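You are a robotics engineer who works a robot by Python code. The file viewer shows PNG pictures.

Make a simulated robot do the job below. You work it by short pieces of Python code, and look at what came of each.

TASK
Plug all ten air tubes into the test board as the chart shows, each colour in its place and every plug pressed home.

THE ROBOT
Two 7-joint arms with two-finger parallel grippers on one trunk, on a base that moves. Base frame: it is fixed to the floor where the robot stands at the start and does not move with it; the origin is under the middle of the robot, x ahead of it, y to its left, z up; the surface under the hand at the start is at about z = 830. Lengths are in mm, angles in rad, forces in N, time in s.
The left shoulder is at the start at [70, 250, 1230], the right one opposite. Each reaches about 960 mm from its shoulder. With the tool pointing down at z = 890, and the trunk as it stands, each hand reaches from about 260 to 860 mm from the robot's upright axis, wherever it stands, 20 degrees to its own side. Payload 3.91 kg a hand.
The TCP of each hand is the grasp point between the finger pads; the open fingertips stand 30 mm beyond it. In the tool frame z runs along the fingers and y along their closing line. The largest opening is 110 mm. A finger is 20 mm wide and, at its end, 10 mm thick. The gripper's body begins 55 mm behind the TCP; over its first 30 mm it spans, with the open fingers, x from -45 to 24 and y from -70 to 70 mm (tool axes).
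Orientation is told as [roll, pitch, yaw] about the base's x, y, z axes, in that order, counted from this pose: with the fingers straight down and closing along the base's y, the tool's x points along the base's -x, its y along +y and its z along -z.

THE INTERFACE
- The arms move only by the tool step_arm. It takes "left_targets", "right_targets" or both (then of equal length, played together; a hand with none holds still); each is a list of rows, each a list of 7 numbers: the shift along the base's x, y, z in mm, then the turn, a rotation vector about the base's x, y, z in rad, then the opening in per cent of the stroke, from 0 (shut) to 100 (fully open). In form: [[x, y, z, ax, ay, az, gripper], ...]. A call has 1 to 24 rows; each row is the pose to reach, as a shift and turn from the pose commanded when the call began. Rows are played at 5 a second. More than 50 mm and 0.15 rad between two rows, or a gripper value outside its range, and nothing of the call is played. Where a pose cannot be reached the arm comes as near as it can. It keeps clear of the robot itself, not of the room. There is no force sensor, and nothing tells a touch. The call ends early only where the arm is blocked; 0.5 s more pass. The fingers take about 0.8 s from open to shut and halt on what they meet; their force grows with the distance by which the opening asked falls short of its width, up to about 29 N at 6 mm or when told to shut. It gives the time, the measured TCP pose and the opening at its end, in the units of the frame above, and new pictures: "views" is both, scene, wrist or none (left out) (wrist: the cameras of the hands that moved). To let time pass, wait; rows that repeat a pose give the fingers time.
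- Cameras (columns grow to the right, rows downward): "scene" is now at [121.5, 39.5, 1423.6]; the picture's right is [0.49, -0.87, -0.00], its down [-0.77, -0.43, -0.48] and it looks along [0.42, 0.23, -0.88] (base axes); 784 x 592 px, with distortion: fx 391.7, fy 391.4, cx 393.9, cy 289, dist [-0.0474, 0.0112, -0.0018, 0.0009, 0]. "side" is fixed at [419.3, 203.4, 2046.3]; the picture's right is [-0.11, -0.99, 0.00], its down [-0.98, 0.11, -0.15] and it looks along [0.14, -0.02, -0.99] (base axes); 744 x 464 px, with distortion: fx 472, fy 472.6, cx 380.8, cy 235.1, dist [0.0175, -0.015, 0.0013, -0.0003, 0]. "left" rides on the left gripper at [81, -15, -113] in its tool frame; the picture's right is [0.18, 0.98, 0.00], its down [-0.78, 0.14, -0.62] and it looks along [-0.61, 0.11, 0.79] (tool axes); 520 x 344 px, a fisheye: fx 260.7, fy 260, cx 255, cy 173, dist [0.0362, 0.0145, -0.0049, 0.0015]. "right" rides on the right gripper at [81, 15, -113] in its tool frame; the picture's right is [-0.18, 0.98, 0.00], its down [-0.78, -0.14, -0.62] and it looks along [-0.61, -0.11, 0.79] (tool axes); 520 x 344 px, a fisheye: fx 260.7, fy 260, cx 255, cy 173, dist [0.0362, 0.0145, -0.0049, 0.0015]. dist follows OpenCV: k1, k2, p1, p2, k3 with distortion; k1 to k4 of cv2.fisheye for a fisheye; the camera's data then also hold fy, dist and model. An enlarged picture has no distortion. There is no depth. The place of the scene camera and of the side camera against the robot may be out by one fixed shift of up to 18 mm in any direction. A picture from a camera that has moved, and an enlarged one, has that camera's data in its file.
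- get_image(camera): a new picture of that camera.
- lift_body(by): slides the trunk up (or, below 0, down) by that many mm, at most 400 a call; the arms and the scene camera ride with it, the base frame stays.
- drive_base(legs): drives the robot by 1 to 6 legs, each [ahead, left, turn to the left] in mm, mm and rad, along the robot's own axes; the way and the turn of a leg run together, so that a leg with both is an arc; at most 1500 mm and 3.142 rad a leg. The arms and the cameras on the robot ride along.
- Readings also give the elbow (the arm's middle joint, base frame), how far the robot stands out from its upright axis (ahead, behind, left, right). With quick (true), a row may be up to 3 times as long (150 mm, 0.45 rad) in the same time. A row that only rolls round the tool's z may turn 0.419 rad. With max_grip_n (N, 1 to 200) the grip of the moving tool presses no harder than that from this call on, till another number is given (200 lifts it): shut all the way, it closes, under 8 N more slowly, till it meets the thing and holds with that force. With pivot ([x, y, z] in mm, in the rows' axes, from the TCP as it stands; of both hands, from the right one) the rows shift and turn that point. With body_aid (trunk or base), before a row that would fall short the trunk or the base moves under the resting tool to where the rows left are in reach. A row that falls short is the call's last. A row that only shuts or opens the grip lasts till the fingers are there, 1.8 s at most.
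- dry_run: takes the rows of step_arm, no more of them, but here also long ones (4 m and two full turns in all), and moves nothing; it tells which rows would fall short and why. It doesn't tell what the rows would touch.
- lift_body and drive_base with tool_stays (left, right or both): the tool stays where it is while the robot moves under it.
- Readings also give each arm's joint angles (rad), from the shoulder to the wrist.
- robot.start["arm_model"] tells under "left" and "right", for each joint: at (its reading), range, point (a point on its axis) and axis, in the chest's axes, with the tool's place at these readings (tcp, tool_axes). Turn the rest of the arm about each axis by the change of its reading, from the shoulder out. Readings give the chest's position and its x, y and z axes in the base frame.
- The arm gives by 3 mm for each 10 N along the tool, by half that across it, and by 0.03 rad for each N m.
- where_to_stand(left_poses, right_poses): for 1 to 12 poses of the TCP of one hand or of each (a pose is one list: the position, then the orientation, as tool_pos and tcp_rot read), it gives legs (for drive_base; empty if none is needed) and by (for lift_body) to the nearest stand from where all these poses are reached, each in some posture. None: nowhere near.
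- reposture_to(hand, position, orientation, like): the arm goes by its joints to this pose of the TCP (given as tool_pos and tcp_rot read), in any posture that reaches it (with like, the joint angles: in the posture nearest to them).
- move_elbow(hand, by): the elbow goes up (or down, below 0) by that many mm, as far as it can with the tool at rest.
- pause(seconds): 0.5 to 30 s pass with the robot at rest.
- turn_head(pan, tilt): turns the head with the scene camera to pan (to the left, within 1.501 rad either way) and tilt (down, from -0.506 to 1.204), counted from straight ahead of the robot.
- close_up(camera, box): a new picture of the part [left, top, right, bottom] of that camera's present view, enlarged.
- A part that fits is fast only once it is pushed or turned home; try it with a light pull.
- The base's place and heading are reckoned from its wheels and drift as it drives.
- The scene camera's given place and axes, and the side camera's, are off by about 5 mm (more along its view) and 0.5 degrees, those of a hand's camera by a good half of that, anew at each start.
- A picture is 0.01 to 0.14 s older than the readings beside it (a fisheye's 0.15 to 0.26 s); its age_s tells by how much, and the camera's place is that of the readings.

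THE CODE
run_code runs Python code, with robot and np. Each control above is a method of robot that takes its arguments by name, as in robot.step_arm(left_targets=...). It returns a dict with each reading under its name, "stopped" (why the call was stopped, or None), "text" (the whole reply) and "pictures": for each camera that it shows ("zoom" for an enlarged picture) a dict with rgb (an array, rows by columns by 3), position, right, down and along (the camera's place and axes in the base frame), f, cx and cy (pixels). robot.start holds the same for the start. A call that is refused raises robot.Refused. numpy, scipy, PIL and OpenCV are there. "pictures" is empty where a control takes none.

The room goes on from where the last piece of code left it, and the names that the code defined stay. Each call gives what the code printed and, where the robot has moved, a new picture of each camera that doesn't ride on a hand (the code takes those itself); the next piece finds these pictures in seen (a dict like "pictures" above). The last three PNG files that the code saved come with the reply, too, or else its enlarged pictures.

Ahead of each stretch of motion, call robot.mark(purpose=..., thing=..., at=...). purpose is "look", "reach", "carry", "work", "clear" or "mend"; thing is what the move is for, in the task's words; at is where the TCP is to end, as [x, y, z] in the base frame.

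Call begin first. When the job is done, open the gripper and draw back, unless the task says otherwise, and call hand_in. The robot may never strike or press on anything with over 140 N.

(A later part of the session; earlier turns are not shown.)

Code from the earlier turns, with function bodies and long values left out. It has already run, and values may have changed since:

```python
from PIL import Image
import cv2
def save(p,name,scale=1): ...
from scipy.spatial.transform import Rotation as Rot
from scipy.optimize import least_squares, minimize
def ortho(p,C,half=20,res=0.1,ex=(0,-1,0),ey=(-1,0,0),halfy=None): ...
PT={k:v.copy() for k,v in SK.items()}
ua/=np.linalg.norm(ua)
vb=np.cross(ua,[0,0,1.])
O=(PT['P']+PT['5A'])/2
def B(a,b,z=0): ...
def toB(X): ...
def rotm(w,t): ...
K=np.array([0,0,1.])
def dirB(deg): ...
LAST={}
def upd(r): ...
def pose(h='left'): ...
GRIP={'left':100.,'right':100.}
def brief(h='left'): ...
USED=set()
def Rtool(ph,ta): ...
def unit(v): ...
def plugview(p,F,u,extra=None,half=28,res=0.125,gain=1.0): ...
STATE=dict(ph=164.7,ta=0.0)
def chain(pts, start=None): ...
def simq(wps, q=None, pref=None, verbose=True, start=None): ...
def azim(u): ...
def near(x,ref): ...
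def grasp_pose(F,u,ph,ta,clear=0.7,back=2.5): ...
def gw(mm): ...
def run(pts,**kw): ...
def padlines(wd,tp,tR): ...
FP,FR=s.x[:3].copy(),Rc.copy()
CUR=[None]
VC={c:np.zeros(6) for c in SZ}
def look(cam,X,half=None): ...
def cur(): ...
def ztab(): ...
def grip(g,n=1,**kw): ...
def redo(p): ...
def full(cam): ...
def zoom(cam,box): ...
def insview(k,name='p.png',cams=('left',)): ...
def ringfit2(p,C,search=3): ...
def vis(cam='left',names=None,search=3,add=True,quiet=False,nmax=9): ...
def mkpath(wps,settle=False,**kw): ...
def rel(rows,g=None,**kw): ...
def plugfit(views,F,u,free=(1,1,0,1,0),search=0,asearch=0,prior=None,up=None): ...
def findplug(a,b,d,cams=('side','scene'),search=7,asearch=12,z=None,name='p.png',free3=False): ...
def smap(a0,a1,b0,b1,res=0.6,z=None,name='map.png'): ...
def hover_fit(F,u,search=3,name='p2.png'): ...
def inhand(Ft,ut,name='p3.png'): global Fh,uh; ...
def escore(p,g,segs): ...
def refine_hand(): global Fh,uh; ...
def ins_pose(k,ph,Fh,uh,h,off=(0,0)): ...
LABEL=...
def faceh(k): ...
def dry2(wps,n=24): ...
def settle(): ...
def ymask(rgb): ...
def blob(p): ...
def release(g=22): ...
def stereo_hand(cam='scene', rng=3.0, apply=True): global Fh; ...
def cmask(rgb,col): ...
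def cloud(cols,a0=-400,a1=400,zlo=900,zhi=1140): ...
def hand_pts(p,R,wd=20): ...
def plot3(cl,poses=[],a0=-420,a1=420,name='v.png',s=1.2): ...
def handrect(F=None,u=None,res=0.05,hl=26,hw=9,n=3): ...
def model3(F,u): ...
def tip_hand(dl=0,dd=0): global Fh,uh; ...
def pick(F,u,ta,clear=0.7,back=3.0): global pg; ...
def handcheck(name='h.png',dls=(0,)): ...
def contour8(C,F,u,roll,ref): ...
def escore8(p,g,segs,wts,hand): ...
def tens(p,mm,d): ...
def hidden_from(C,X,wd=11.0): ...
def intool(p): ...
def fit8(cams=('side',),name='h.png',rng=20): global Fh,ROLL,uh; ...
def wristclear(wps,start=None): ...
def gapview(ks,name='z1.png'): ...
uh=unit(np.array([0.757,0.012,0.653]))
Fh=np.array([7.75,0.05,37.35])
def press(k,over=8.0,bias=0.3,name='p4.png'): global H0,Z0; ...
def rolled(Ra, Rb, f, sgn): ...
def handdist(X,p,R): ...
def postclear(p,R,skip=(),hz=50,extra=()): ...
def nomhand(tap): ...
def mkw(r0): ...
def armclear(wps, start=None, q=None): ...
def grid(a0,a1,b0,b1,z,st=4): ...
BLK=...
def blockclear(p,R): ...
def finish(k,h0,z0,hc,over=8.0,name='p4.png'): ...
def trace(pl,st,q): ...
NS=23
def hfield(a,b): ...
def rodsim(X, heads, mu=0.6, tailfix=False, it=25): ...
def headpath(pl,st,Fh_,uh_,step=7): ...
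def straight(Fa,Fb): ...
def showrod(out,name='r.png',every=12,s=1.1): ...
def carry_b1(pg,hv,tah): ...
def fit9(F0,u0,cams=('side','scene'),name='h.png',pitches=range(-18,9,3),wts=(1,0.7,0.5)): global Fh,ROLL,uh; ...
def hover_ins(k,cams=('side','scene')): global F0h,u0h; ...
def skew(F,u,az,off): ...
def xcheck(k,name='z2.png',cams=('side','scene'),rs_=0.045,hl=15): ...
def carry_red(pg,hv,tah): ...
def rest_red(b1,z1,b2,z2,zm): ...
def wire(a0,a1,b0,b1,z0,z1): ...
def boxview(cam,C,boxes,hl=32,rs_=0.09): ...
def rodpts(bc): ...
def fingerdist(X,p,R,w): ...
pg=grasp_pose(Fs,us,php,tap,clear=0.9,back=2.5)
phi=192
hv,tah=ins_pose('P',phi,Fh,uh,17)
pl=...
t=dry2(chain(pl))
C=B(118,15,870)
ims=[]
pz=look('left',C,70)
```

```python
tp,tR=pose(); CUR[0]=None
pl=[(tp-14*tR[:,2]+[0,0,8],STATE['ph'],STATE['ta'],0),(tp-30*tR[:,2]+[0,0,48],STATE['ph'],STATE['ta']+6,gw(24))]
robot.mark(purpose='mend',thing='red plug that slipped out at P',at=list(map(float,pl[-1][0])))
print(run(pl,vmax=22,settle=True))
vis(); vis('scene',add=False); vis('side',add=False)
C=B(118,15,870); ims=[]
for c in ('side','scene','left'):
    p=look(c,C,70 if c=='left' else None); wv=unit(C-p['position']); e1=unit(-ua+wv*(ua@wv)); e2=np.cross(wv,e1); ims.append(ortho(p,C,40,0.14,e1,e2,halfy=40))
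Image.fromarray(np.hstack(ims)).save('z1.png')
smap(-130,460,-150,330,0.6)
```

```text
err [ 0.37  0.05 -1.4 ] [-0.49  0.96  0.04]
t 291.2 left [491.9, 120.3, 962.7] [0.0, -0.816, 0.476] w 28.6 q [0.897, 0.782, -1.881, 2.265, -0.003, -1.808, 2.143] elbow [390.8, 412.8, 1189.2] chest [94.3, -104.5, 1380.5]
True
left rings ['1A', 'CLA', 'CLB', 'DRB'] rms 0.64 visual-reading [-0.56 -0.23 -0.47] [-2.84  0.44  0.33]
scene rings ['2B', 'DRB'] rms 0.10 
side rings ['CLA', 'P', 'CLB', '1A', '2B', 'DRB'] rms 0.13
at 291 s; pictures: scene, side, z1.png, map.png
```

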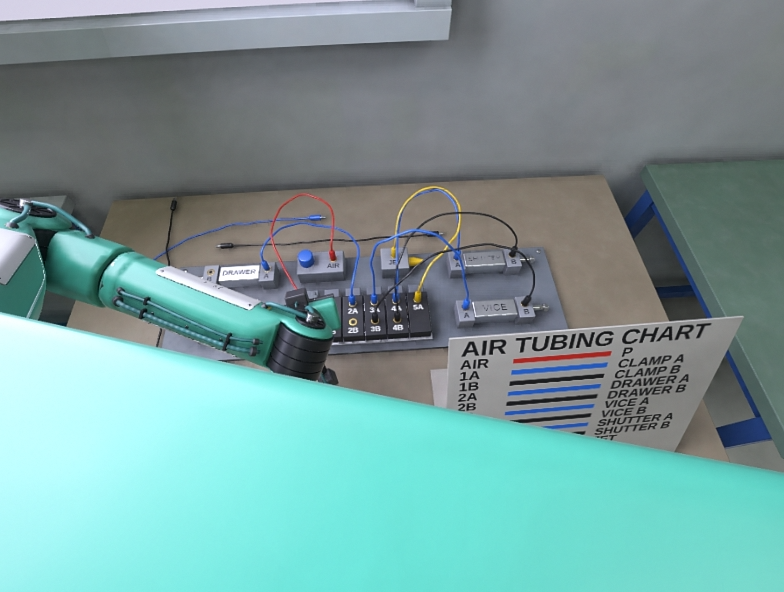

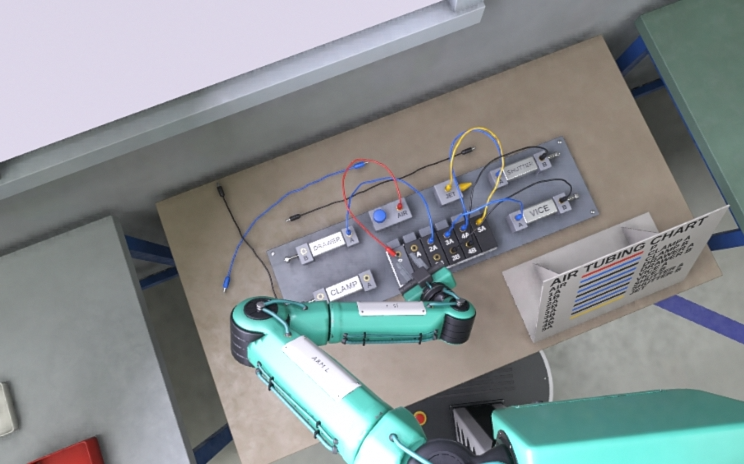

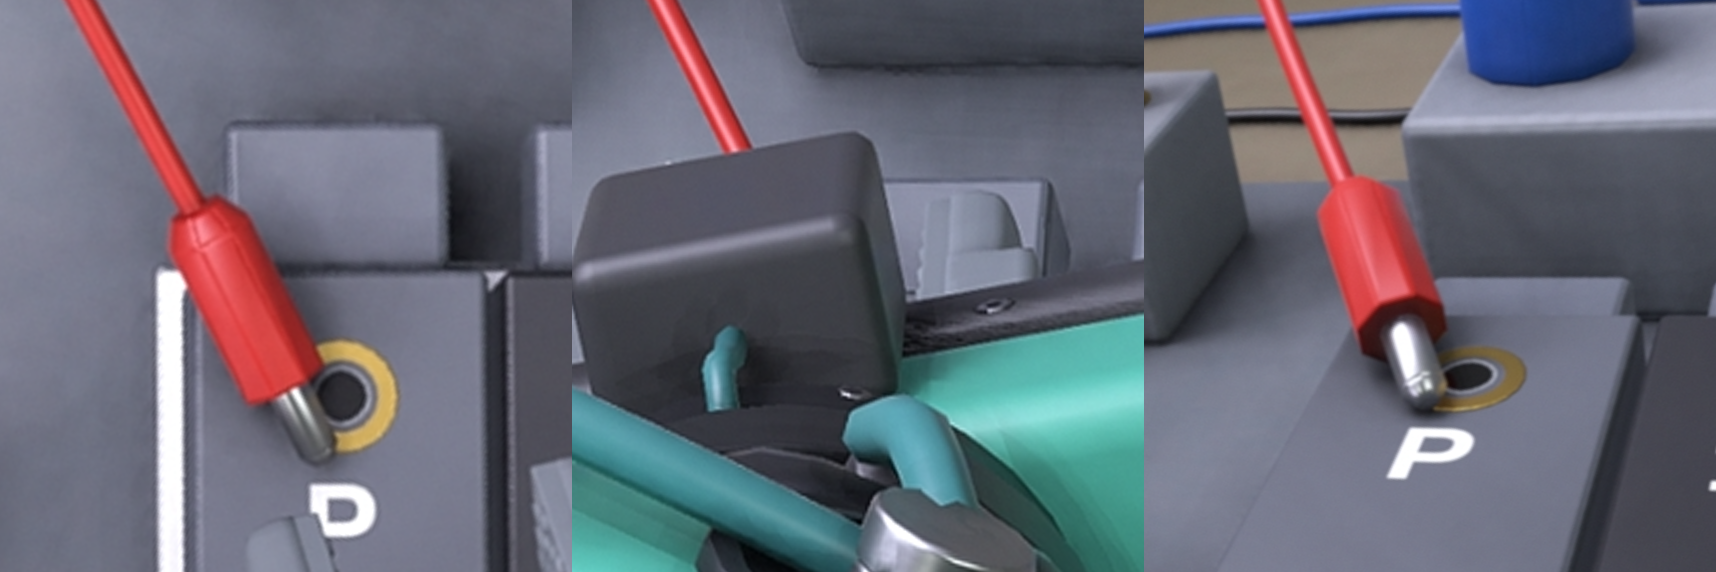

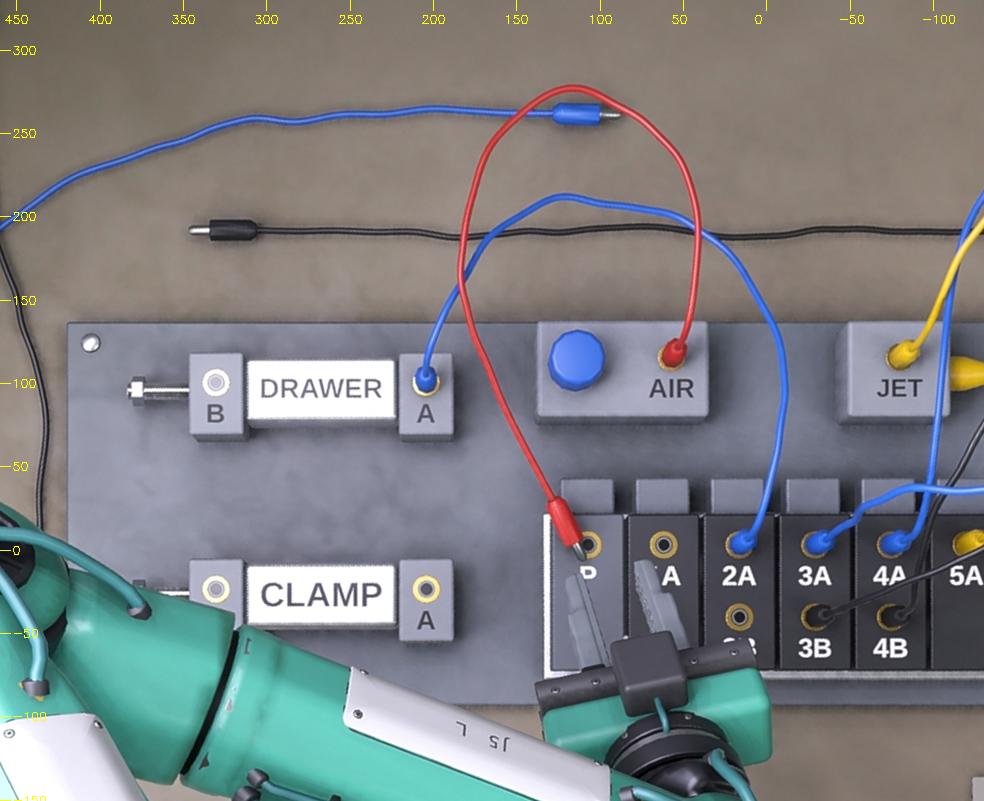

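```python
def fitfree(F0,u0,cams,name='h.png'):
    vs=[look(c,F0-8*u0,43 if c=='left' else None) for c in cams]; G=[[tens(p,k*(0.3 if c=='left' else 0.45),np.linalg.norm(p['position']-F0)) for p,c in zip(vs,cams)] for k in (2,0.7)]
    az0=azim(u0); pi0=np.degrees(np.arcsin(u0[2])); nohide=lambda X:np.zeros(len(X),bool)
    def mk(x): return F0+x[:3],dirB(az0+x[3])*np.cos(np.radians(pi0+x[4]))+K*np.sin(np.radians(pi0+x[4]))
    def sc(x,g):
        F_,u_=mk(x); return -np.mean([escore8(p,gg,*contour8(p['position'],F_,u_,x[5],K),nohide) for p,gg in zip(vs,g)])
    res=[]
    for r_ in (0,15,30):
        for dp in (-5,0,5):
            x=np.array([0,0,0,0,dp,r_],float)
            for g,k in zip(G,(1,0.35)): r=minimize(sc,x,args=(g,),method='Nelder-Mead',options=dict(initial_simplex=np.vstack([x,x+np.diag([1,1,1,3,3,8])*k]),xatol=0.05,fatol=2e-4)); x=r.x
            res.append((r.fun,tuple(x)))
    res.sort(); x=np.array(res[0][1]); F_,u_=mk(x); print([(round(-f,3),round(float(v[4]+pi0),1)) for f,v in res[:5]]); print('face',toB(F_),'az %.1f pitch %.1f roll %.0f'%(az0+x[3],pi0+x[4],x[5]),'tip',toB(F_+13*u_),'back',toB(F_-28*u_))
    ims=[]
    for p in vs:
        Cc=F_-8*u_; wv=unit(Cc-p['position']); nn=unit(np.cross(u_,wv)); ex=np.cross(wv,nn); ex*=np.sign(ex@u_); nn=np.cross(wv,ex); hl,hw,rs_=24,10,0.06
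        im=ortho(p,Cc,hl,rs_,ex,nn,halfy=hw); im=(np.clip(im/255.,0,1)**0.7*255).astype(np.uint8)
        for s_ in contour8(p['position'],F_,u_,x[5],K)[0]:
            d=s_-p['position']; Yq=p['position']+d*((Cc-p['position'])@wv/(d@wv))[:,None]-Cc; q=np.stack([(Yq@ex+hl)/rs_,(Yq@nn+hw)/rs_],1); cv2.polylines(im,[np.round(q*16).astype(np.int32)],False,(0,255,0),1,cv2.LINE_AA,4)
        ims.append(im)
    Image.fromarray(np.hstack(ims)).save(name); return F_,u_,x[5]
u0=dirB(208)*np.cos(np.radians(22))-K*np.sin(np.radians(22))
F,u,rl=fitfree(B(119,1.5,872),u0,('side','left'))
```

```text
[(np.float64(0.72), -17.9), (np.float64(0.72), -17.9), (np.float64(0.72), -17.8), (np.float64(0.72), -17.9), (np.float64(0.72), -17.9)]
face [118.17   1.39 870.93] az -151.4 pitch -17.9 roll 30 tip [112.24  -9.46 866.94] back [130.94  24.78 879.54]
at 291 s; pictures: h.png
```

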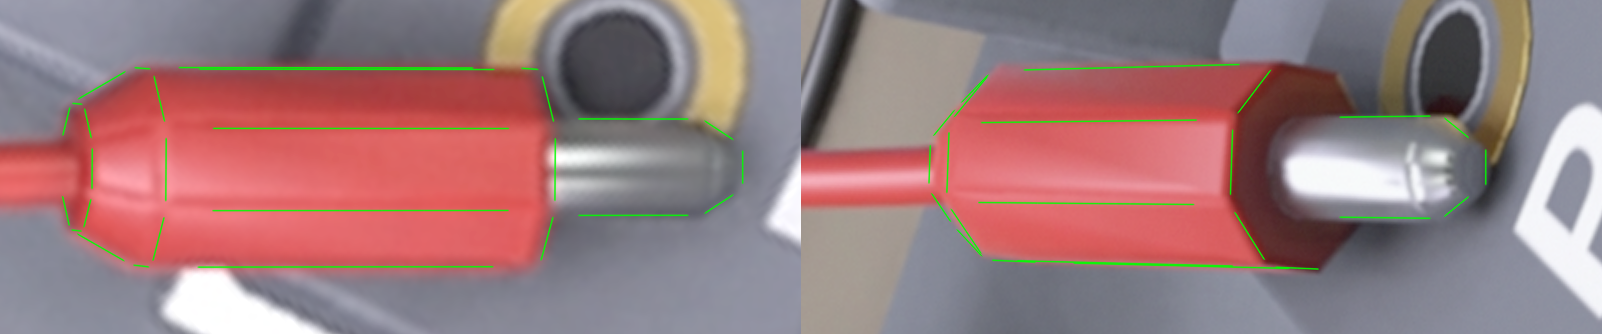

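```python
def inh(trel,perp,back=3.5):
    t=np.radians(trel); u_=np.array([np.cos(t),0,np.sin(t)]); n=np.array([np.sin(t),0,-np.cos(t)]); return np.array([10,0,30.])+back*u_+(perp-20*np.sin(t))*n,u_
Fw,uw=inh(50,8.7); php=near(azim(u),200); tap=50+np.degrees(np.arcsin(u[2])); R=Rtool(php,tap); pg=F-R@Fw; print(R@uw-u,toB(pg),php,tap)
print(postclear(pg,R),{k:round(fingerdist(X,pg,R,22),1) for k,X in BLK.items()})
pl=[(B(110,-12,985),199,-8,gw(22)),(pg+[0,0,62]+3*vb,php,tap-4,gw(22)),(pg+[0,0,22],php,tap,gw(22))]
w=chain(pl); simq(w); t=dry2(w); print(t)
if 'every row' in t:
    robot.mark(purpose='mend',thing='pick up the red plug again',at=list(map(float,pg)))
    print(run(pl,vmax=30,settle=True)); vis(); vis('scene',add=False)
    F2,u2,rl=fitfree(F,u,('left','scene'))
    pw=look('left',F,43); Image.fromarray(plugview(pw,F2,u2,res=0.1,gain=1.4,extra=padlines(LAST['left_gripper_width']+1.6,*cur()))).save('p2.png')
```

```text
[ 0. -0.  0.] [130.49  23.95 898.41] 208.64273898996004 32.092192802178005
[(28, 'DRA', 1), (34, 'knob', 0), (36, 'AIR', 0)] {'valve': 2.8, 'clamp': 44.0, 'clrod': 165.1, 'drawer': 60.3, 'drrod': 162.2, 'air': 37.7, 'jet': 149.6}
sim q [ 0.94  0.94 -1.49  1.62  1.75 -1.26  1.3 ] margins [1.91 1.21 0.72 0.24 1.11 0.25 0.87] worst 0.0 elbow [ 455.03  -81.23 1234.51]
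every row is in reach
err [0.52 0.34 0.49] [ 4.77 -2.5   0.51]
t 294.7 left [552.6, 169.1, 920.9] [0.002, 0.555, 0.768] w 22.2 q [0.929, 0.946, -1.473, 1.639, 1.735, -1.265, 1.321] elbow [361.3, 459.2, 1231.4] chest [95.1, -105.3, 1378.7]
True
left rings ['1A', '1B', 'CLA', 'CLB'] rms 0.25 visual-reading [-0.25  0.84  0.64] [ 0.82  0.5  -0.38]
scene rings ['2B', '1B', '1A', 'P', 'CLA', 'CLB', 'DRB'] rms 0.21 
[(np.float64(0.69), -16.2), (np.float64(0.69), -16.3), (np.float64(0.69), -16.9), (np.float64(0.69), -16.8), (np.float64(0.69), -17.1)]
face [118.15   1.42 871.41] az -151.2 pitch -16.2 roll 27 tip [112.13  -9.51 867.77] back [131.11  24.97 879.24]
at 295 s; pictures: scene, side, h.png, p2.png
```

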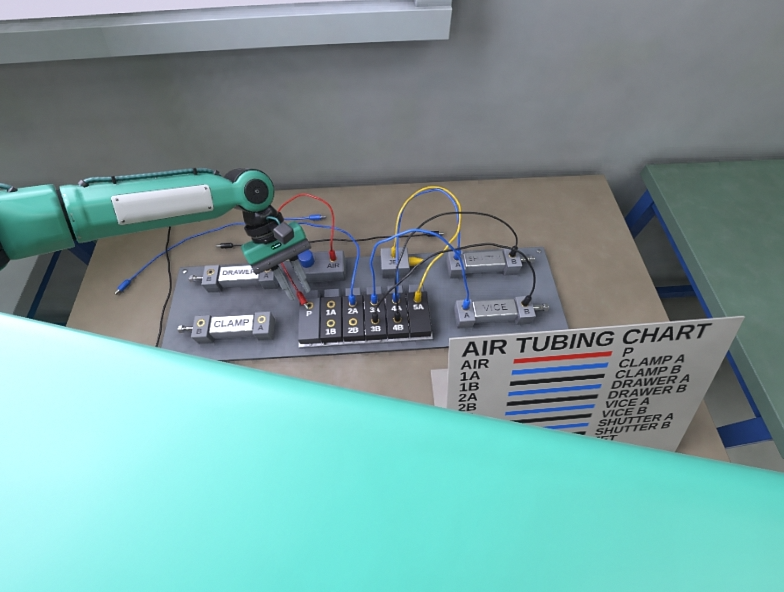

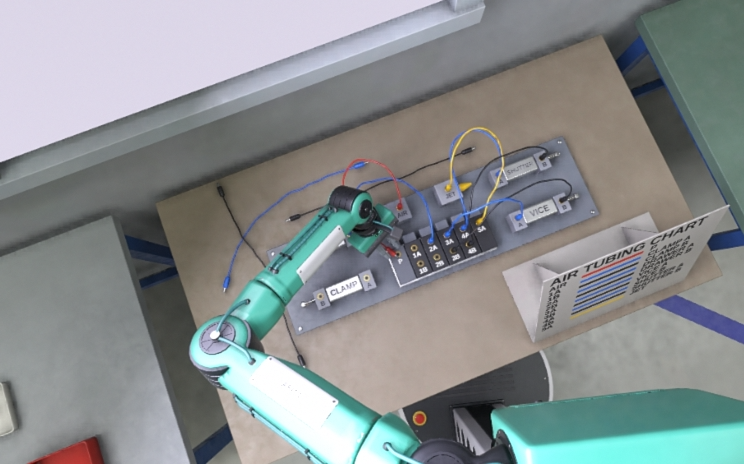

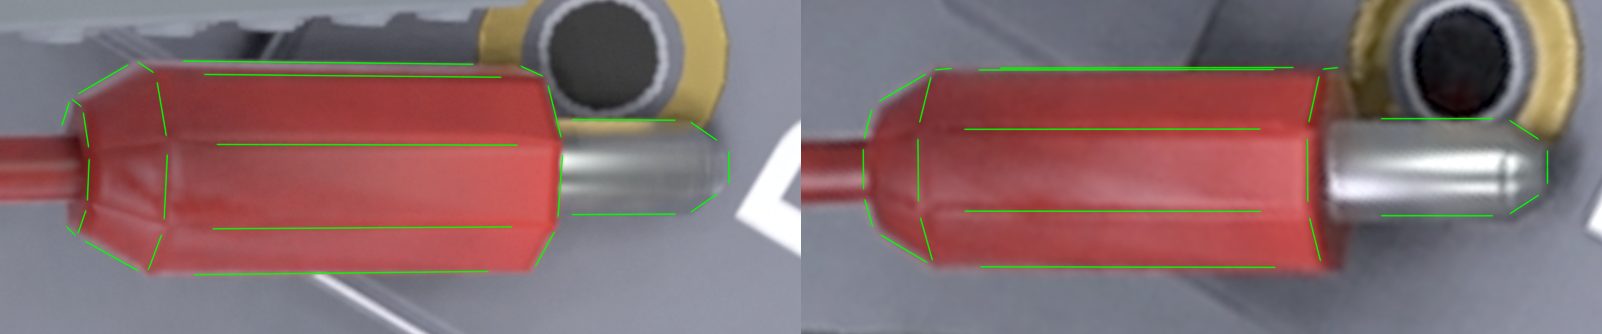

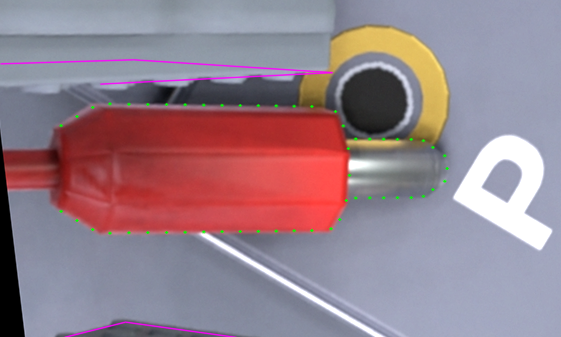

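```python
Fm=(F+F2)/2; um=unit(u+u2); pg=Fm-R@Fw
off=cur()[0]-pose()[0]
if run([(pg,php,tap,GRIP['left'])],vmax=10):
    grip(0); tp,tR=pose(); Ft=tR.T@(Fm-tp-off); Ft[1]=0; ut=tR.T@um; ut[1]=0; s=inhand(Ft,unit(ut))
    ok=10.3<LAST['left_gripper_width']<13.5 and s>0.36 and 1.5<(Fh-[10,0,30])@uh<5.5
    if ok:
        phi=196; hv,tah=ins_pose('P',phi,Fh,uh,17); print(postclear(hv-[0,0,17],Rtool(phi,tah)))
        pl=[(pg+[0,0,28],php,tap-8,0),(B(116,0,950),202,-8,0),(hv+[0,0,24],phi,tah+3,0),(hv,phi,tah,0)]
        t=dry2(chain(pl)); print(t)
        if 'every row' in t:
            robot.mark(purpose='carry',thing='red plug to P',at=list(map(float,hv)))
            ok=run(pl,vmax=25); print(ok); settle()
            if ok: print(Fh,uh); hover_ins('P'); xcheck('P')
```

```text
err [0.2  0.15 0.35] [-5.46  5.69 -3.43]
t 296.0 left [552.3, 168.9, 899.0] [0.0, 0.568, 0.763] w 22.2 q [0.897, 0.916, -1.473, 1.583, 1.737, -1.246, 1.279] elbow [367.4, 454.0, 1220.8] chest [95.0, -105.3, 1378.7]
t 296.6 left [552.0, 169.1, 899.3] [0.003, 0.571, 0.766] w 11.0 q [0.897, 0.918, -1.473, 1.583, 1.737, -1.248, 1.279] elbow [367.4, 454.0, 1220.8] chest [95.0, -105.3, 1378.7]
in hand [ 6.57  0.   38.42] shift 0.02 score 0.49 corner behind face 4.2
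[(42, '2A', 0), (48, '3B', 0), (67, '3A', 0)]
every row is in reach
err [-1.16 -1.03 -0.43] [ 1.15 -7.77 -3.36]
t 299.6 left [516.3, 131.4, 914.7] [-0.004, -0.709, 0.545] w 11.2 q [0.888, 0.787, -1.841, 2.122, 0.119, -1.641, 2.173] elbow [387.5, 415.4, 1187.3] chest [94.3, -103.7, 1378.2]
True
[ 6.57  0.   38.42] [0.65 0.   0.76]
left rings ['1B', '2B', '1A', 'P', 'CLA', 'CLB', 'DRB'] rms 0.72 visual-reading [-0.48 -0.94 -0.34] [-1.47 -0.72  0.13]
-12 along -0.5 roll 18 hand 0.467 depth 1.5 [0.46 0.3 ] total 0.936
-9 along -0.3 roll 18 hand 0.483 depth 0.0 [0.48 0.3 ] total 0.969
-6 along -0.5 roll 32 hand 0.530 depth 2.0 [0.5 0.3] total 1.027
-3 along -0.3 roll 31 hand 0.550 depth 1.0 [0.54 0.3 ] total 1.077
0 along 0.2 roll 29 hand 0.535 depth -1.5 [0.57 0.3 ] total 1.066
3 along 0.0 roll 35 hand 0.496 depth -1.0 [0.56 0.3 ] total 1.028
6 along 0.5 roll 22 hand 0.472 depth -0.5 [0.52 0.3 ] total 0.983
[(np.float64(1.075), -3.0, 0.9), (np.float64(1.066), 0.3, -1.4), (np.float64(1.052), 0.9, -1.2)]
along -0.21 pitch -3.0 roll 31 lat 0.02 yaw 0.1 depth 0.92 corner behind face 3.8
tip-socket (a,b,z) [-1.1  -0.82  3.29] face h 15.57 tilt [-39.26 -27.25]
at 300 s; pictures: scene, side, h.png, p.png, z2.png
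```

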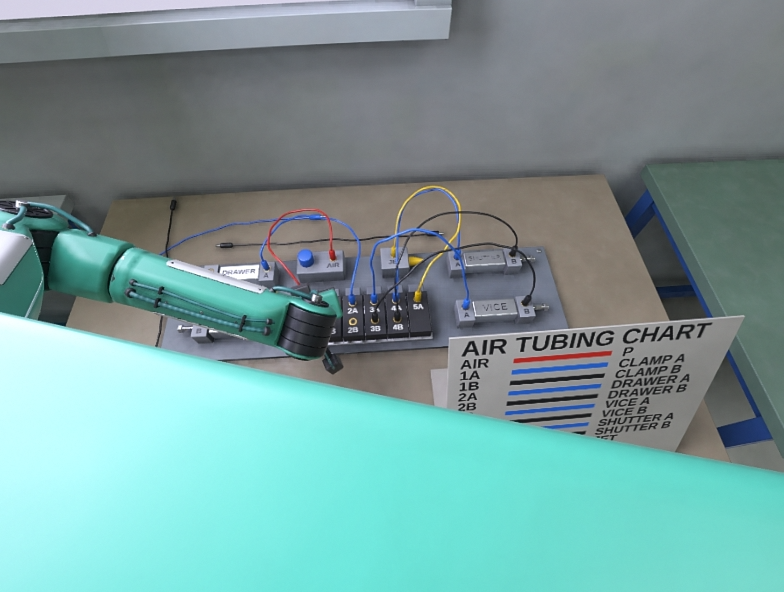

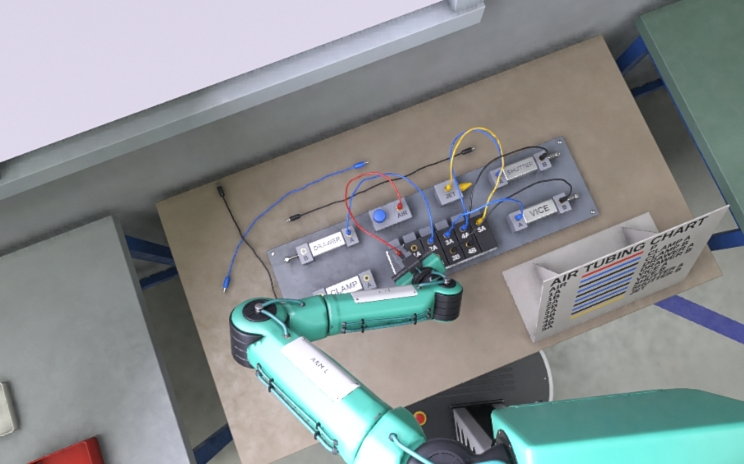

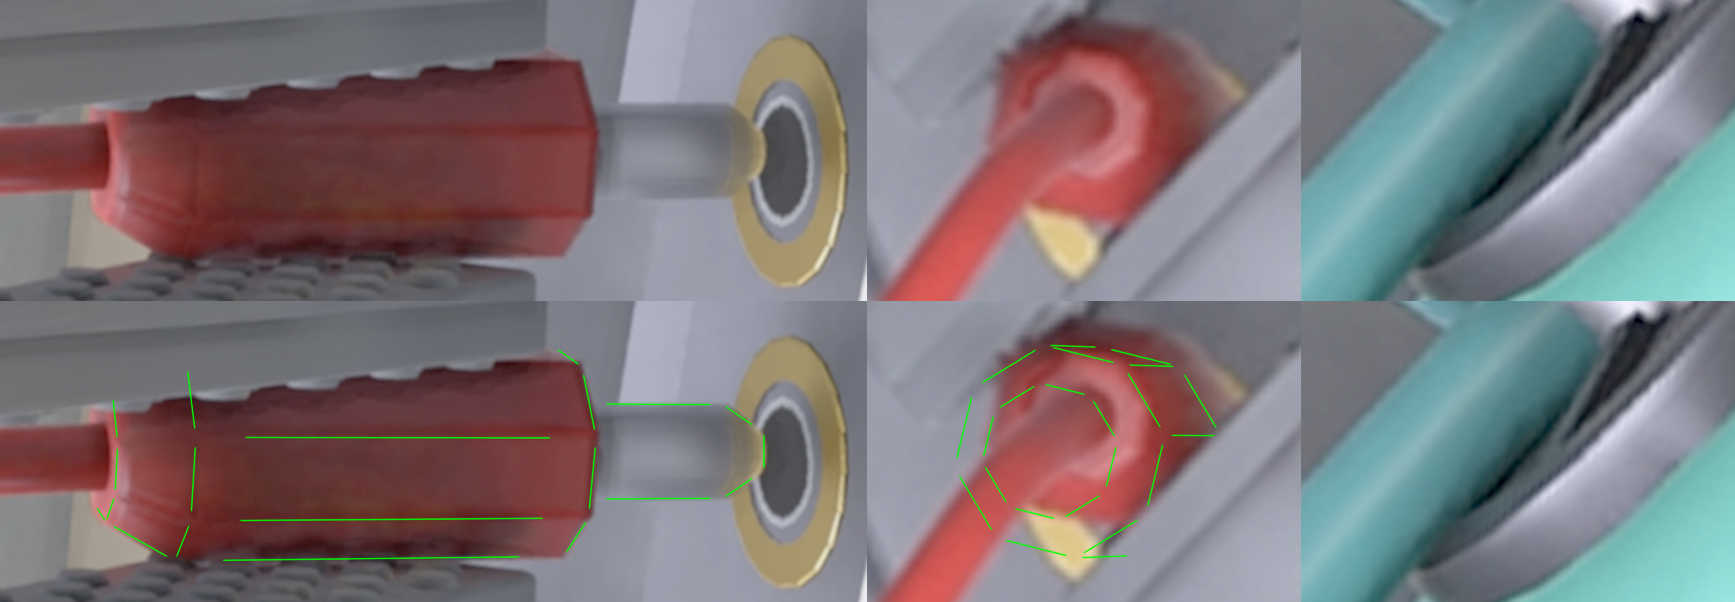

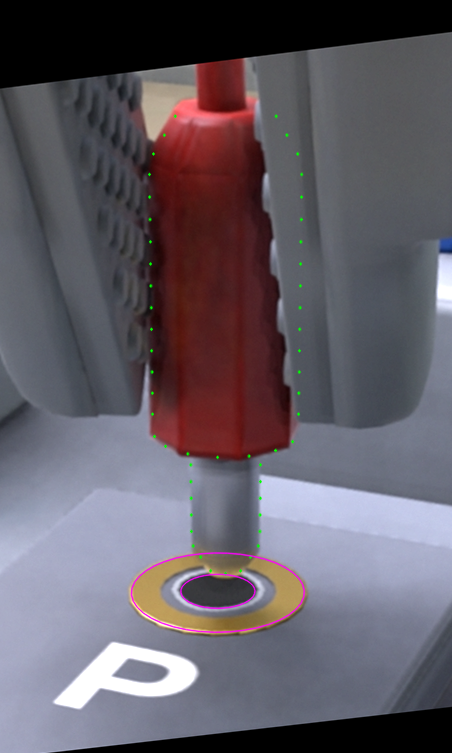

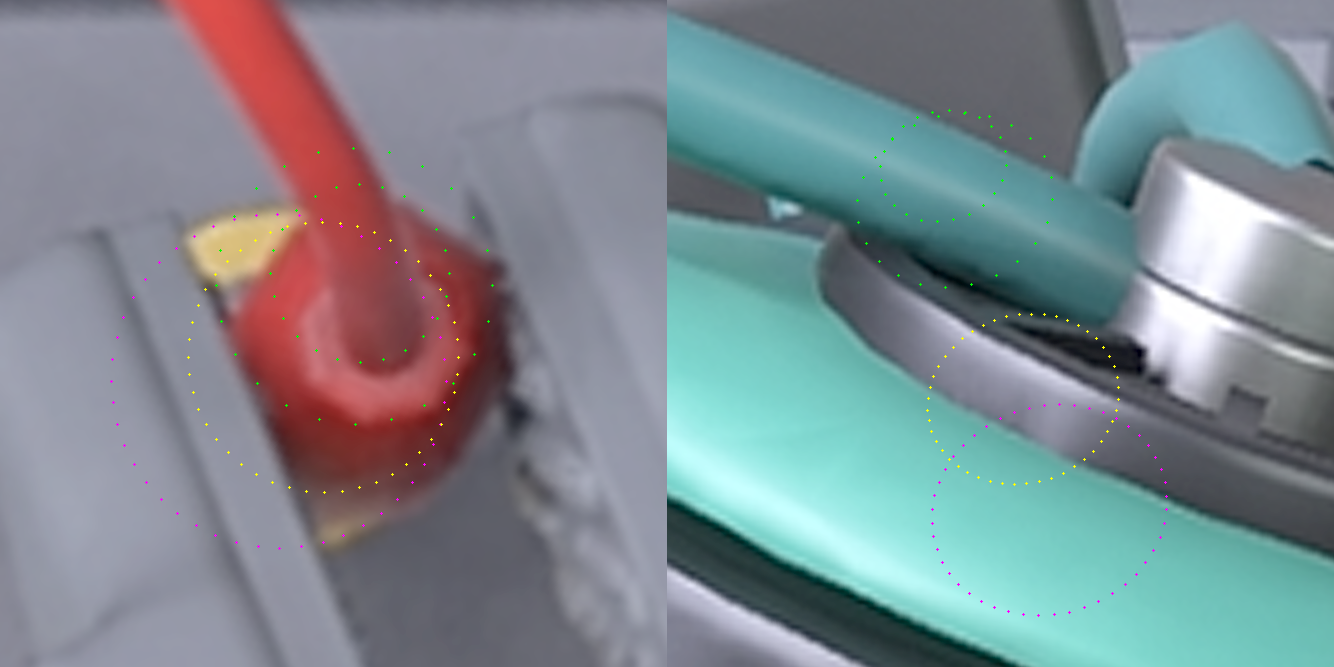

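```python
def setfit(al,pi_,de,lat=0,yw=0):
    global Fh,uh
    F0=F0h*[1,0,1]; u0=unit(u0h*[1,0,1]); w=unit(F0-16*u0-FP); Y=np.array([0,1.,0])
    uh=unit(rotm(Y,np.radians(-pi_))@u0+Y*np.radians(yw)); Fh=F0-16*u0+(16+al)*uh+lat*Y+de*w
setfit(0.0,0.0,-1.65,0.0,0.1); insview('P'); xcheck('P',cams=('side',))
```

```text
tip-socket (a,b,z) [-1.65 -1.65  3.83] face h 16.13 tilt [5.88 0.12]
at 300 s; pictures: p.png, z2.png
```

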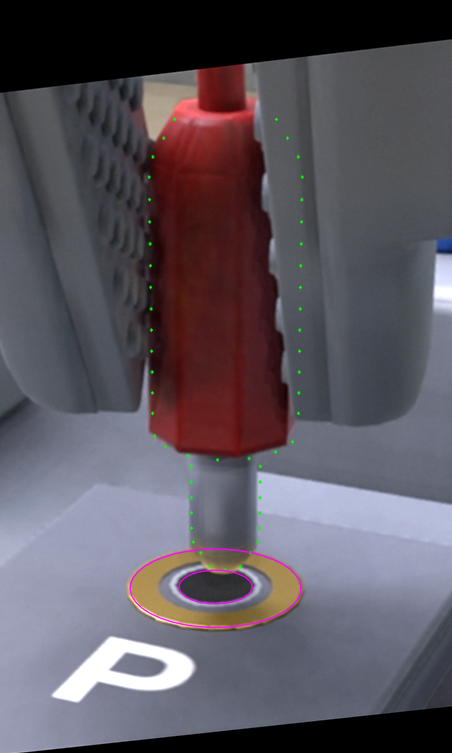

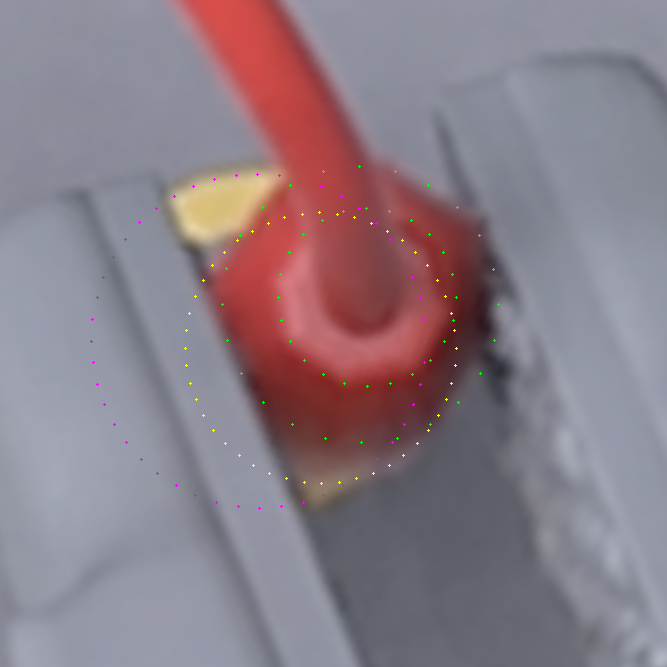

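```python
sg=np.sign(cur()[1][:,1]@ua); setfit(-0.1,-0.3,-1.55,0.25*sg,0.0); insview('P','/tmp/p.jpg')
def press(k,over=8.0,bias=0.0,name='p4.png'):
    global H0,Z0
    tp,tR=cur(); ta=-np.degrees(np.arctan2(uh[0],uh[2])); R=Rtool(STATE['ph'],ta); rv=Rot.from_matrix(R@tR.T).as_rotvec()
    if np.linalg.norm(rv)<0.025: R=tR; rv=np.zeros(3)
    else: STATE['ta']=ta
    tip=Fh+11*uh; h=float((tp+tR@tip-PT[k])[2])+11; d=PT[k]-bias*dirB(STATE['ph'])-R@tip-tp
    lat=np.linalg.norm((PT[k]-tp-tR@tip)[:2]); Z0=pose()[0][2]; H0=-(d[2]-11)
    robot.mark(purpose='work',thing='press the plug home in '+LABEL.get(k,k),at=list(map(float,tp+d-[0,0,11])))
    hs=([max(h-1,min(h,15.5)),14.5,13] if lat>1.0 or rv.any() else [min(h-1.0,14.5),12.5])+[10,7.5]
    upd(robot.step_arm(left_targets=[[*map(float,d+[0,0,x-11]),*map(float,rv),0.] for x in hs])); CUR[0]=None; VC['left']=np.zeros(6); brief()
    h1=H0+pose()[0][2]-Z0; print('lead-in face height %.2f'%h1)
    if h1>10.3 or LAST['left_gripper_width']<10: settle(); vis(add=False); insview(k,name); return False
    return finish(k,H0,Z0,7.5,over,name)
print(press('P',over=8))
```

```text
tip-socket (a,b,z) [-1.46 -1.76  3.9 ] face h 16.20 tilt [ 2.29 -4.07]
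t 301.3 left [519.7, 132.1, 906.7] [-0.005, -0.71, 0.545] w 11.3 q [0.892, 0.782, -1.859, 2.1, 0.112, -1.621, 2.185] elbow [389.8, 414.6, 1190.2] chest [94.1, -103.8, 1378.5]
lead-in face height 8.90
t 302.5 left [518.1, 133.2, 897.9] [0.004, -0.722, 0.542] w 11.3 q [0.874, 0.766, -1.859, 2.07, 0.094, -1.621, 2.189] elbow [389.2, 409.8, 1181.1] chest [92.8, -105.1, 1379.6]
face height by reading 0.10
t 303.5 left [519.7, 133.7, 898.4] [0.0, -0.699, 0.54] w 11.3 q [0.876, 0.778, -1.85, 2.082, 0.112, -1.609, 2.178] elbow [389.0, 415.0, 1184.5] chest [94.3, -105.0, 1378.5]
rise under pull 0.50
 drop DRB
left rings ['1B', '2B', '1A', 'CLA', 'CLB'] rms 0.31 visual-reading [-0.71 -0.36 -1.03] [ 0.95 -0.96  1.84]
tip-socket (a,b,z) [  0.03   0.1  -12.51] face h -0.21 tilt [-5.89 -3.17]
True
at 303 s; pictures: scene, side, p4.png
```

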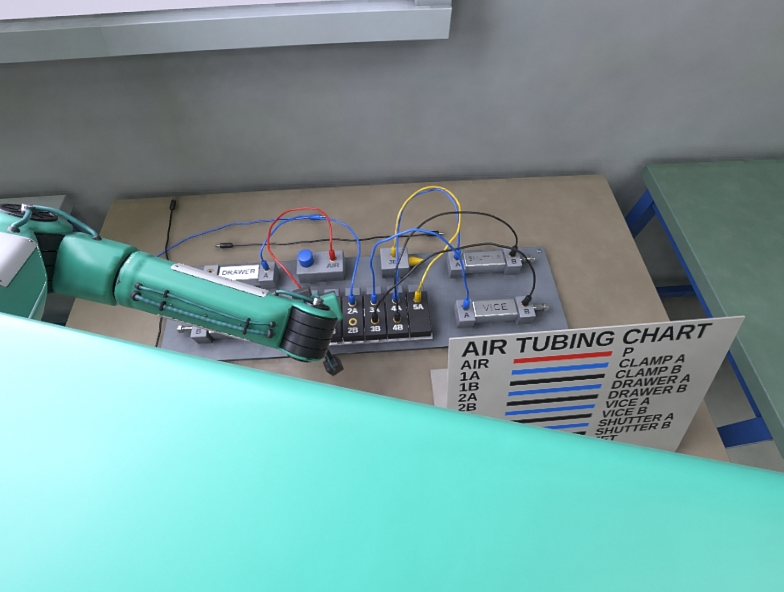

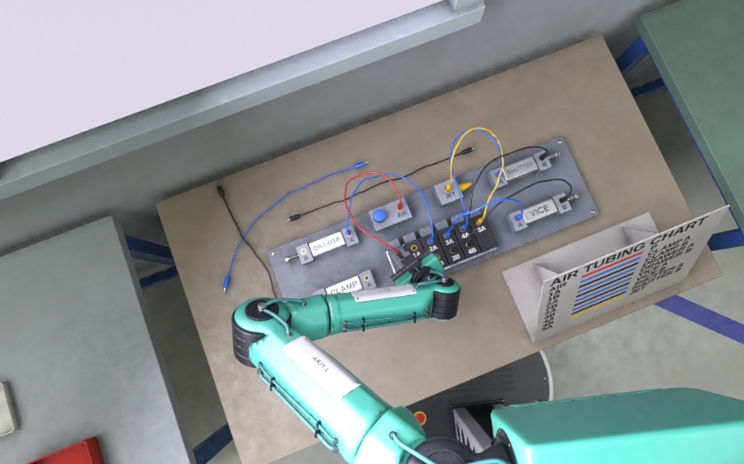

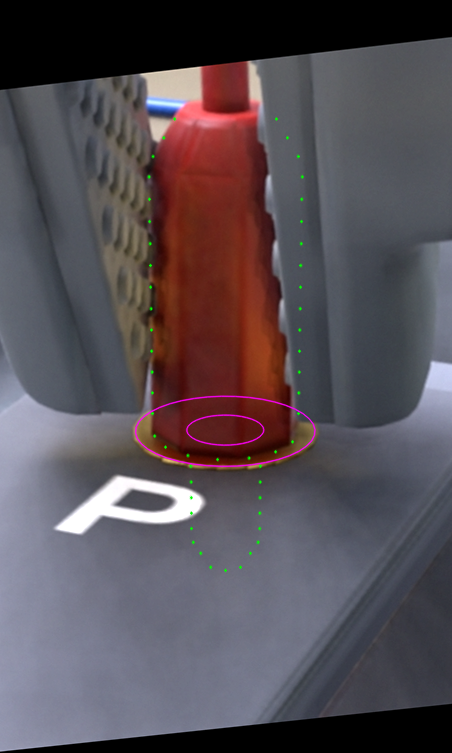

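```python
F,u=findplug(478,342,0,cams=('side','scene'),search=9)
F[2]=ztab()+6
tp,tR=pose(); r0=(tp-38*tR[:,2]+[0,0,6],STATE['ph'],STATE['ta'],gw(22)); st0=(tp,STATE['ph'],STATE['ta'],0)
for php,tap in ((near(azim(u),0),45),(near(azim(u),0),55),(near(azim(u),360),45)):
    pg=grasp_pose(F,u,php,tap,clear=0,back=3.5); Fh1,uh1=nomhand(tap); hv,tah=ins_pose('DRB',135,Fh1,uh1,17); Ra=Rtool(196,-40); Rb=Rtool(php,tap); Rc_=Rtool(135,tah)
    sg=-1 if php>180 else 1
    w=[(r0[0],tR,gw(22)),(B(200,-60,1010),Ra,gw(24)),(B(360,30,1050),rolled(Ra,Rb,0.35,sg),gw(24)),(B(450,190,1010),rolled(Ra,Rb,0.75,sg),gw(24)),(pg+[0,0,70]-15*vb,Rb,gw(24)),(pg,Rb,gw(24))]
    print('---',php,tap,'cam side',np.round(toB(O+rolled(Ra,Rb,0.5,sg)[:,0])[:2],2)); q1,_,_=simq(w); print(dry2(w))
    w2=[(pg+[0,0,45],rolled(Rb,Rc_,0.03,-sg),0),(B(450,250,980),rolled(Rb,Rc_,0.35,-sg),0),(B(380,130,1000),rolled(Rb,Rc_,0.8,-sg),0),(hv+[0,0,40],Rc_,0),(hv,Rc_,0)]
    simq(w2,q=q1,start=(pg,Rb)); print(dry2(w+w2))
```

```text
plug [477.75 341.53 826.55] above table 6.0 dir 2.9 pitch 0.0 score 0.52
--- 2.9001127534250912 45 cam side [ 0.99 -0.16]
sim q [ 0.98  0.98 -1.86  0.86  0.21 -0.08 -1.39] margins [1.71 0.93 0.51 0.05 2.42 0.31 0.83] worst 0.0 elbow [ 468.03  -87.88 1243.71]
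every row is in reach
sim q [ 0.31  1.44 -1.15  1.74  2.82 -0.08 -1.68] margins [1.36 1.02 0.18 0.7  0.   1.8  1.29] worst 0.9 elbow [ 581.33 -228.45 1317.38]
every row is in reach
--- 2.9001127534250912 55 cam side [ 0.99 -0.16]
sim q [ 0.84  0.98 -1.68  0.87 -0.82 -0.23 -0.47] margins [1.74 0.93 0.58 0.05 2.04 0.31 0.83] worst 0.0 elbow [ 473.44 -106.53 1220.  ]
every row is in reach
sim q [ 1.28  1.42 -2.15  1.77  1.47 -0.13 -0.21] margins [1.35 1.03 0.21 0.67 1.39 1.7  2.09] worst 0.0 elbow [ 569.83 -190.88 1349.14]
every row is in reach
--- 362.9001127534251 45 cam side [-0.99  0.16]
sim q [ 0.44  0.38  0.6   0.86  0.45 -0.73  2.55] margins [1.04 0.77 0.59 0.05 2.23 0.31 0.  ] worst 4.6 elbow [ 316.63 -154.49 1053.87]
every row is in reach
sim q [-0.43  0.88  0.14  1.74  1.41 -0.69 -0.77] margins [0.68 0.78 1.98 0.7  1.45 1.   0.45] worst 0.0 elbow [ 531.7  -363.08 1142.91]
every row is in reach
at 303 s; pictures: scene, side, p.png
```

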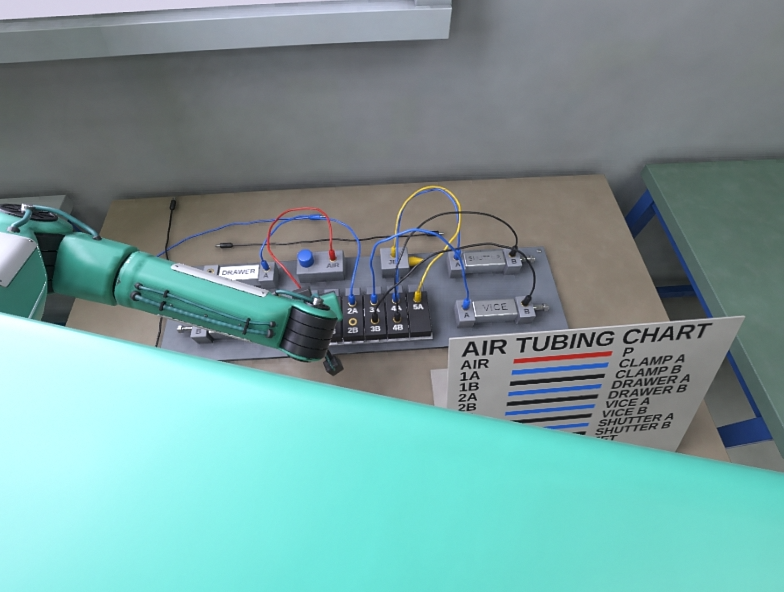

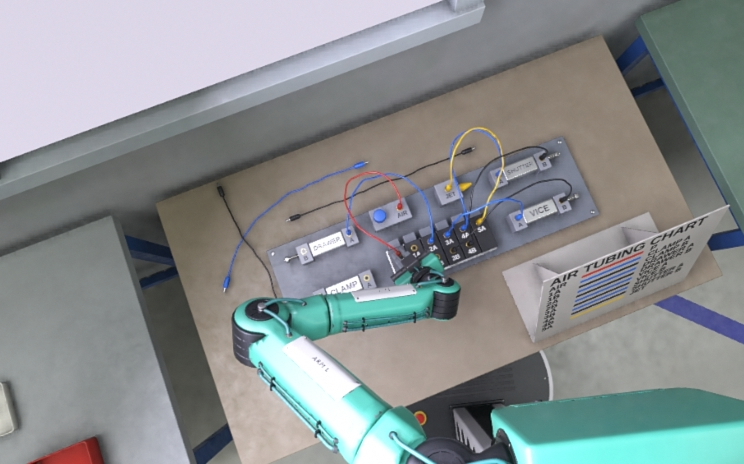

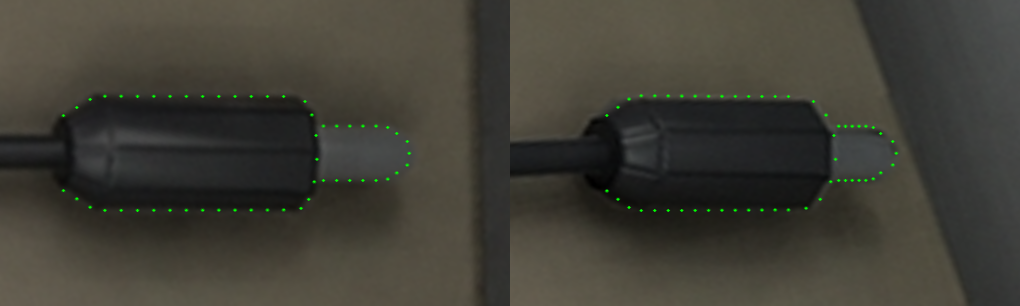

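```python
php=near(azim(u),0); tap=57
pg=grasp_pose(F,u,php,tap,clear=0,back=3.3); Fh1,uh1=nomhand(tap); phi=103; hv,tah=ins_pose('DRB',phi,Fh1,uh1,17); Ra=Rtool(190,-33); Rb=Rtool(php,tap); Rc_=Rtool(phi,tah)
def mkw(r0): return [(r0,tR,gw(22)),(B(215,-35,975),Ra,gw(24)),(B(375,45,1010),rolled(Ra,Rb,0.33,1),gw(24)),(B(458,200,965),rolled(Ra,Rb,0.75,1),gw(24)),(pg+[0,0,62]-12*vb,Rb,gw(24)),(pg+[0,0,22],Rb,gw(24))]
w=mkw(r0[0]); q1,_,_=simq(w); print(dry2(w))
def carry_k1(pg,hv,tah): return [(pg+[0,0,45]-6*vb,php+3,tap-5,0),(B(455,255,965),35,28,0),(B(395,140,985),78,-12,0),(hv+[0,0,42]+6*ua+3*vb,phi-3,tah+3,0),(hv,phi,tah,0)]
st=(pg,php,tap,0); pl=carry_k1(pg,hv,tah); trace(pl,st,q1); print(dry2(w+[(pg,Rb,gw(24))]+chain(pl,start=st)))
way=np.array([[476.5,313,826.5],[470,240,823],[460,175,827],[445,130,823],[432,70,823],[435,0,823],[432,-140,826.5]]); s=np.concatenate([[0],np.cumsum(np.linalg.norm(np.diff(way,axis=0),axis=1))]); print(s[-1])
X0=np.vstack([toB(F),np.stack([np.interp(np.linspace(0,s[-1],NS+1),s,way[:,i]) for i in range(3)],1),[428,-168,826.5]])
hp=headpath(pl+[(hv-[0,0,17],phi,tah,0)],st,Fh1,uh1); o=rodsim(X0,hp+[hp[-1]]*30); showrod(o,every=8)
```

```text
sim q [ 0.97  1.02 -1.9   0.95 -0.79 -0.31 -0.38] margins [1.76 0.98 0.54 0.16 2.07 0.33 0.83] worst 0.0 elbow [ 479.4   -96.9  1248.12]
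every row is in reach
[476. 302. 890.] 5.900112753425091 52 q [ 1.17  1.06 -2.13  1.07 -0.38 -0.3  -0.66] margin 0.44 j3 worst 0 elbow [ 486.  -87. 1289.] wrist [ 461.  153. 1007.]
[455. 255. 965.] 35 28 q [ 1.49  1.15 -2.16  1.34  1.08 -0.76 -1.68] margin 0.18 j3 worst 0 elbow [ 507.  -95. 1356.] wrist [ 404.  182. 1133.]
[395. 140. 985.] 78 -12 q [ 1.47  1.32 -2.01  1.49  1.84 -1.   -1.48] margin 0.42 j3 worst 0 elbow [ 548. -149. 1360.] wrist [ 434.  148. 1171.]
[351.  93. 959.] 100 -30 q [ 1.33  1.42 -2.01  1.63  2.16 -0.67 -1.38] margin 0.56 j3 worst 0 elbow [ 568. -186. 1354.] wrist [ 445.   76. 1124.]
[345.  90. 917.] 103 -33 q [ 1.21  1.36 -2.    1.56  2.35 -0.55 -1.53] margin 0.51 j5 worst 0 elbow [ 559. -171. 1338.] wrist [ 446.   66. 1076.]
every row is in reach
458.39343512655057
tail face [ 434. -175.  826.] dir 177 back z 826
at 303 s; pictures: scene, side, r.png
```

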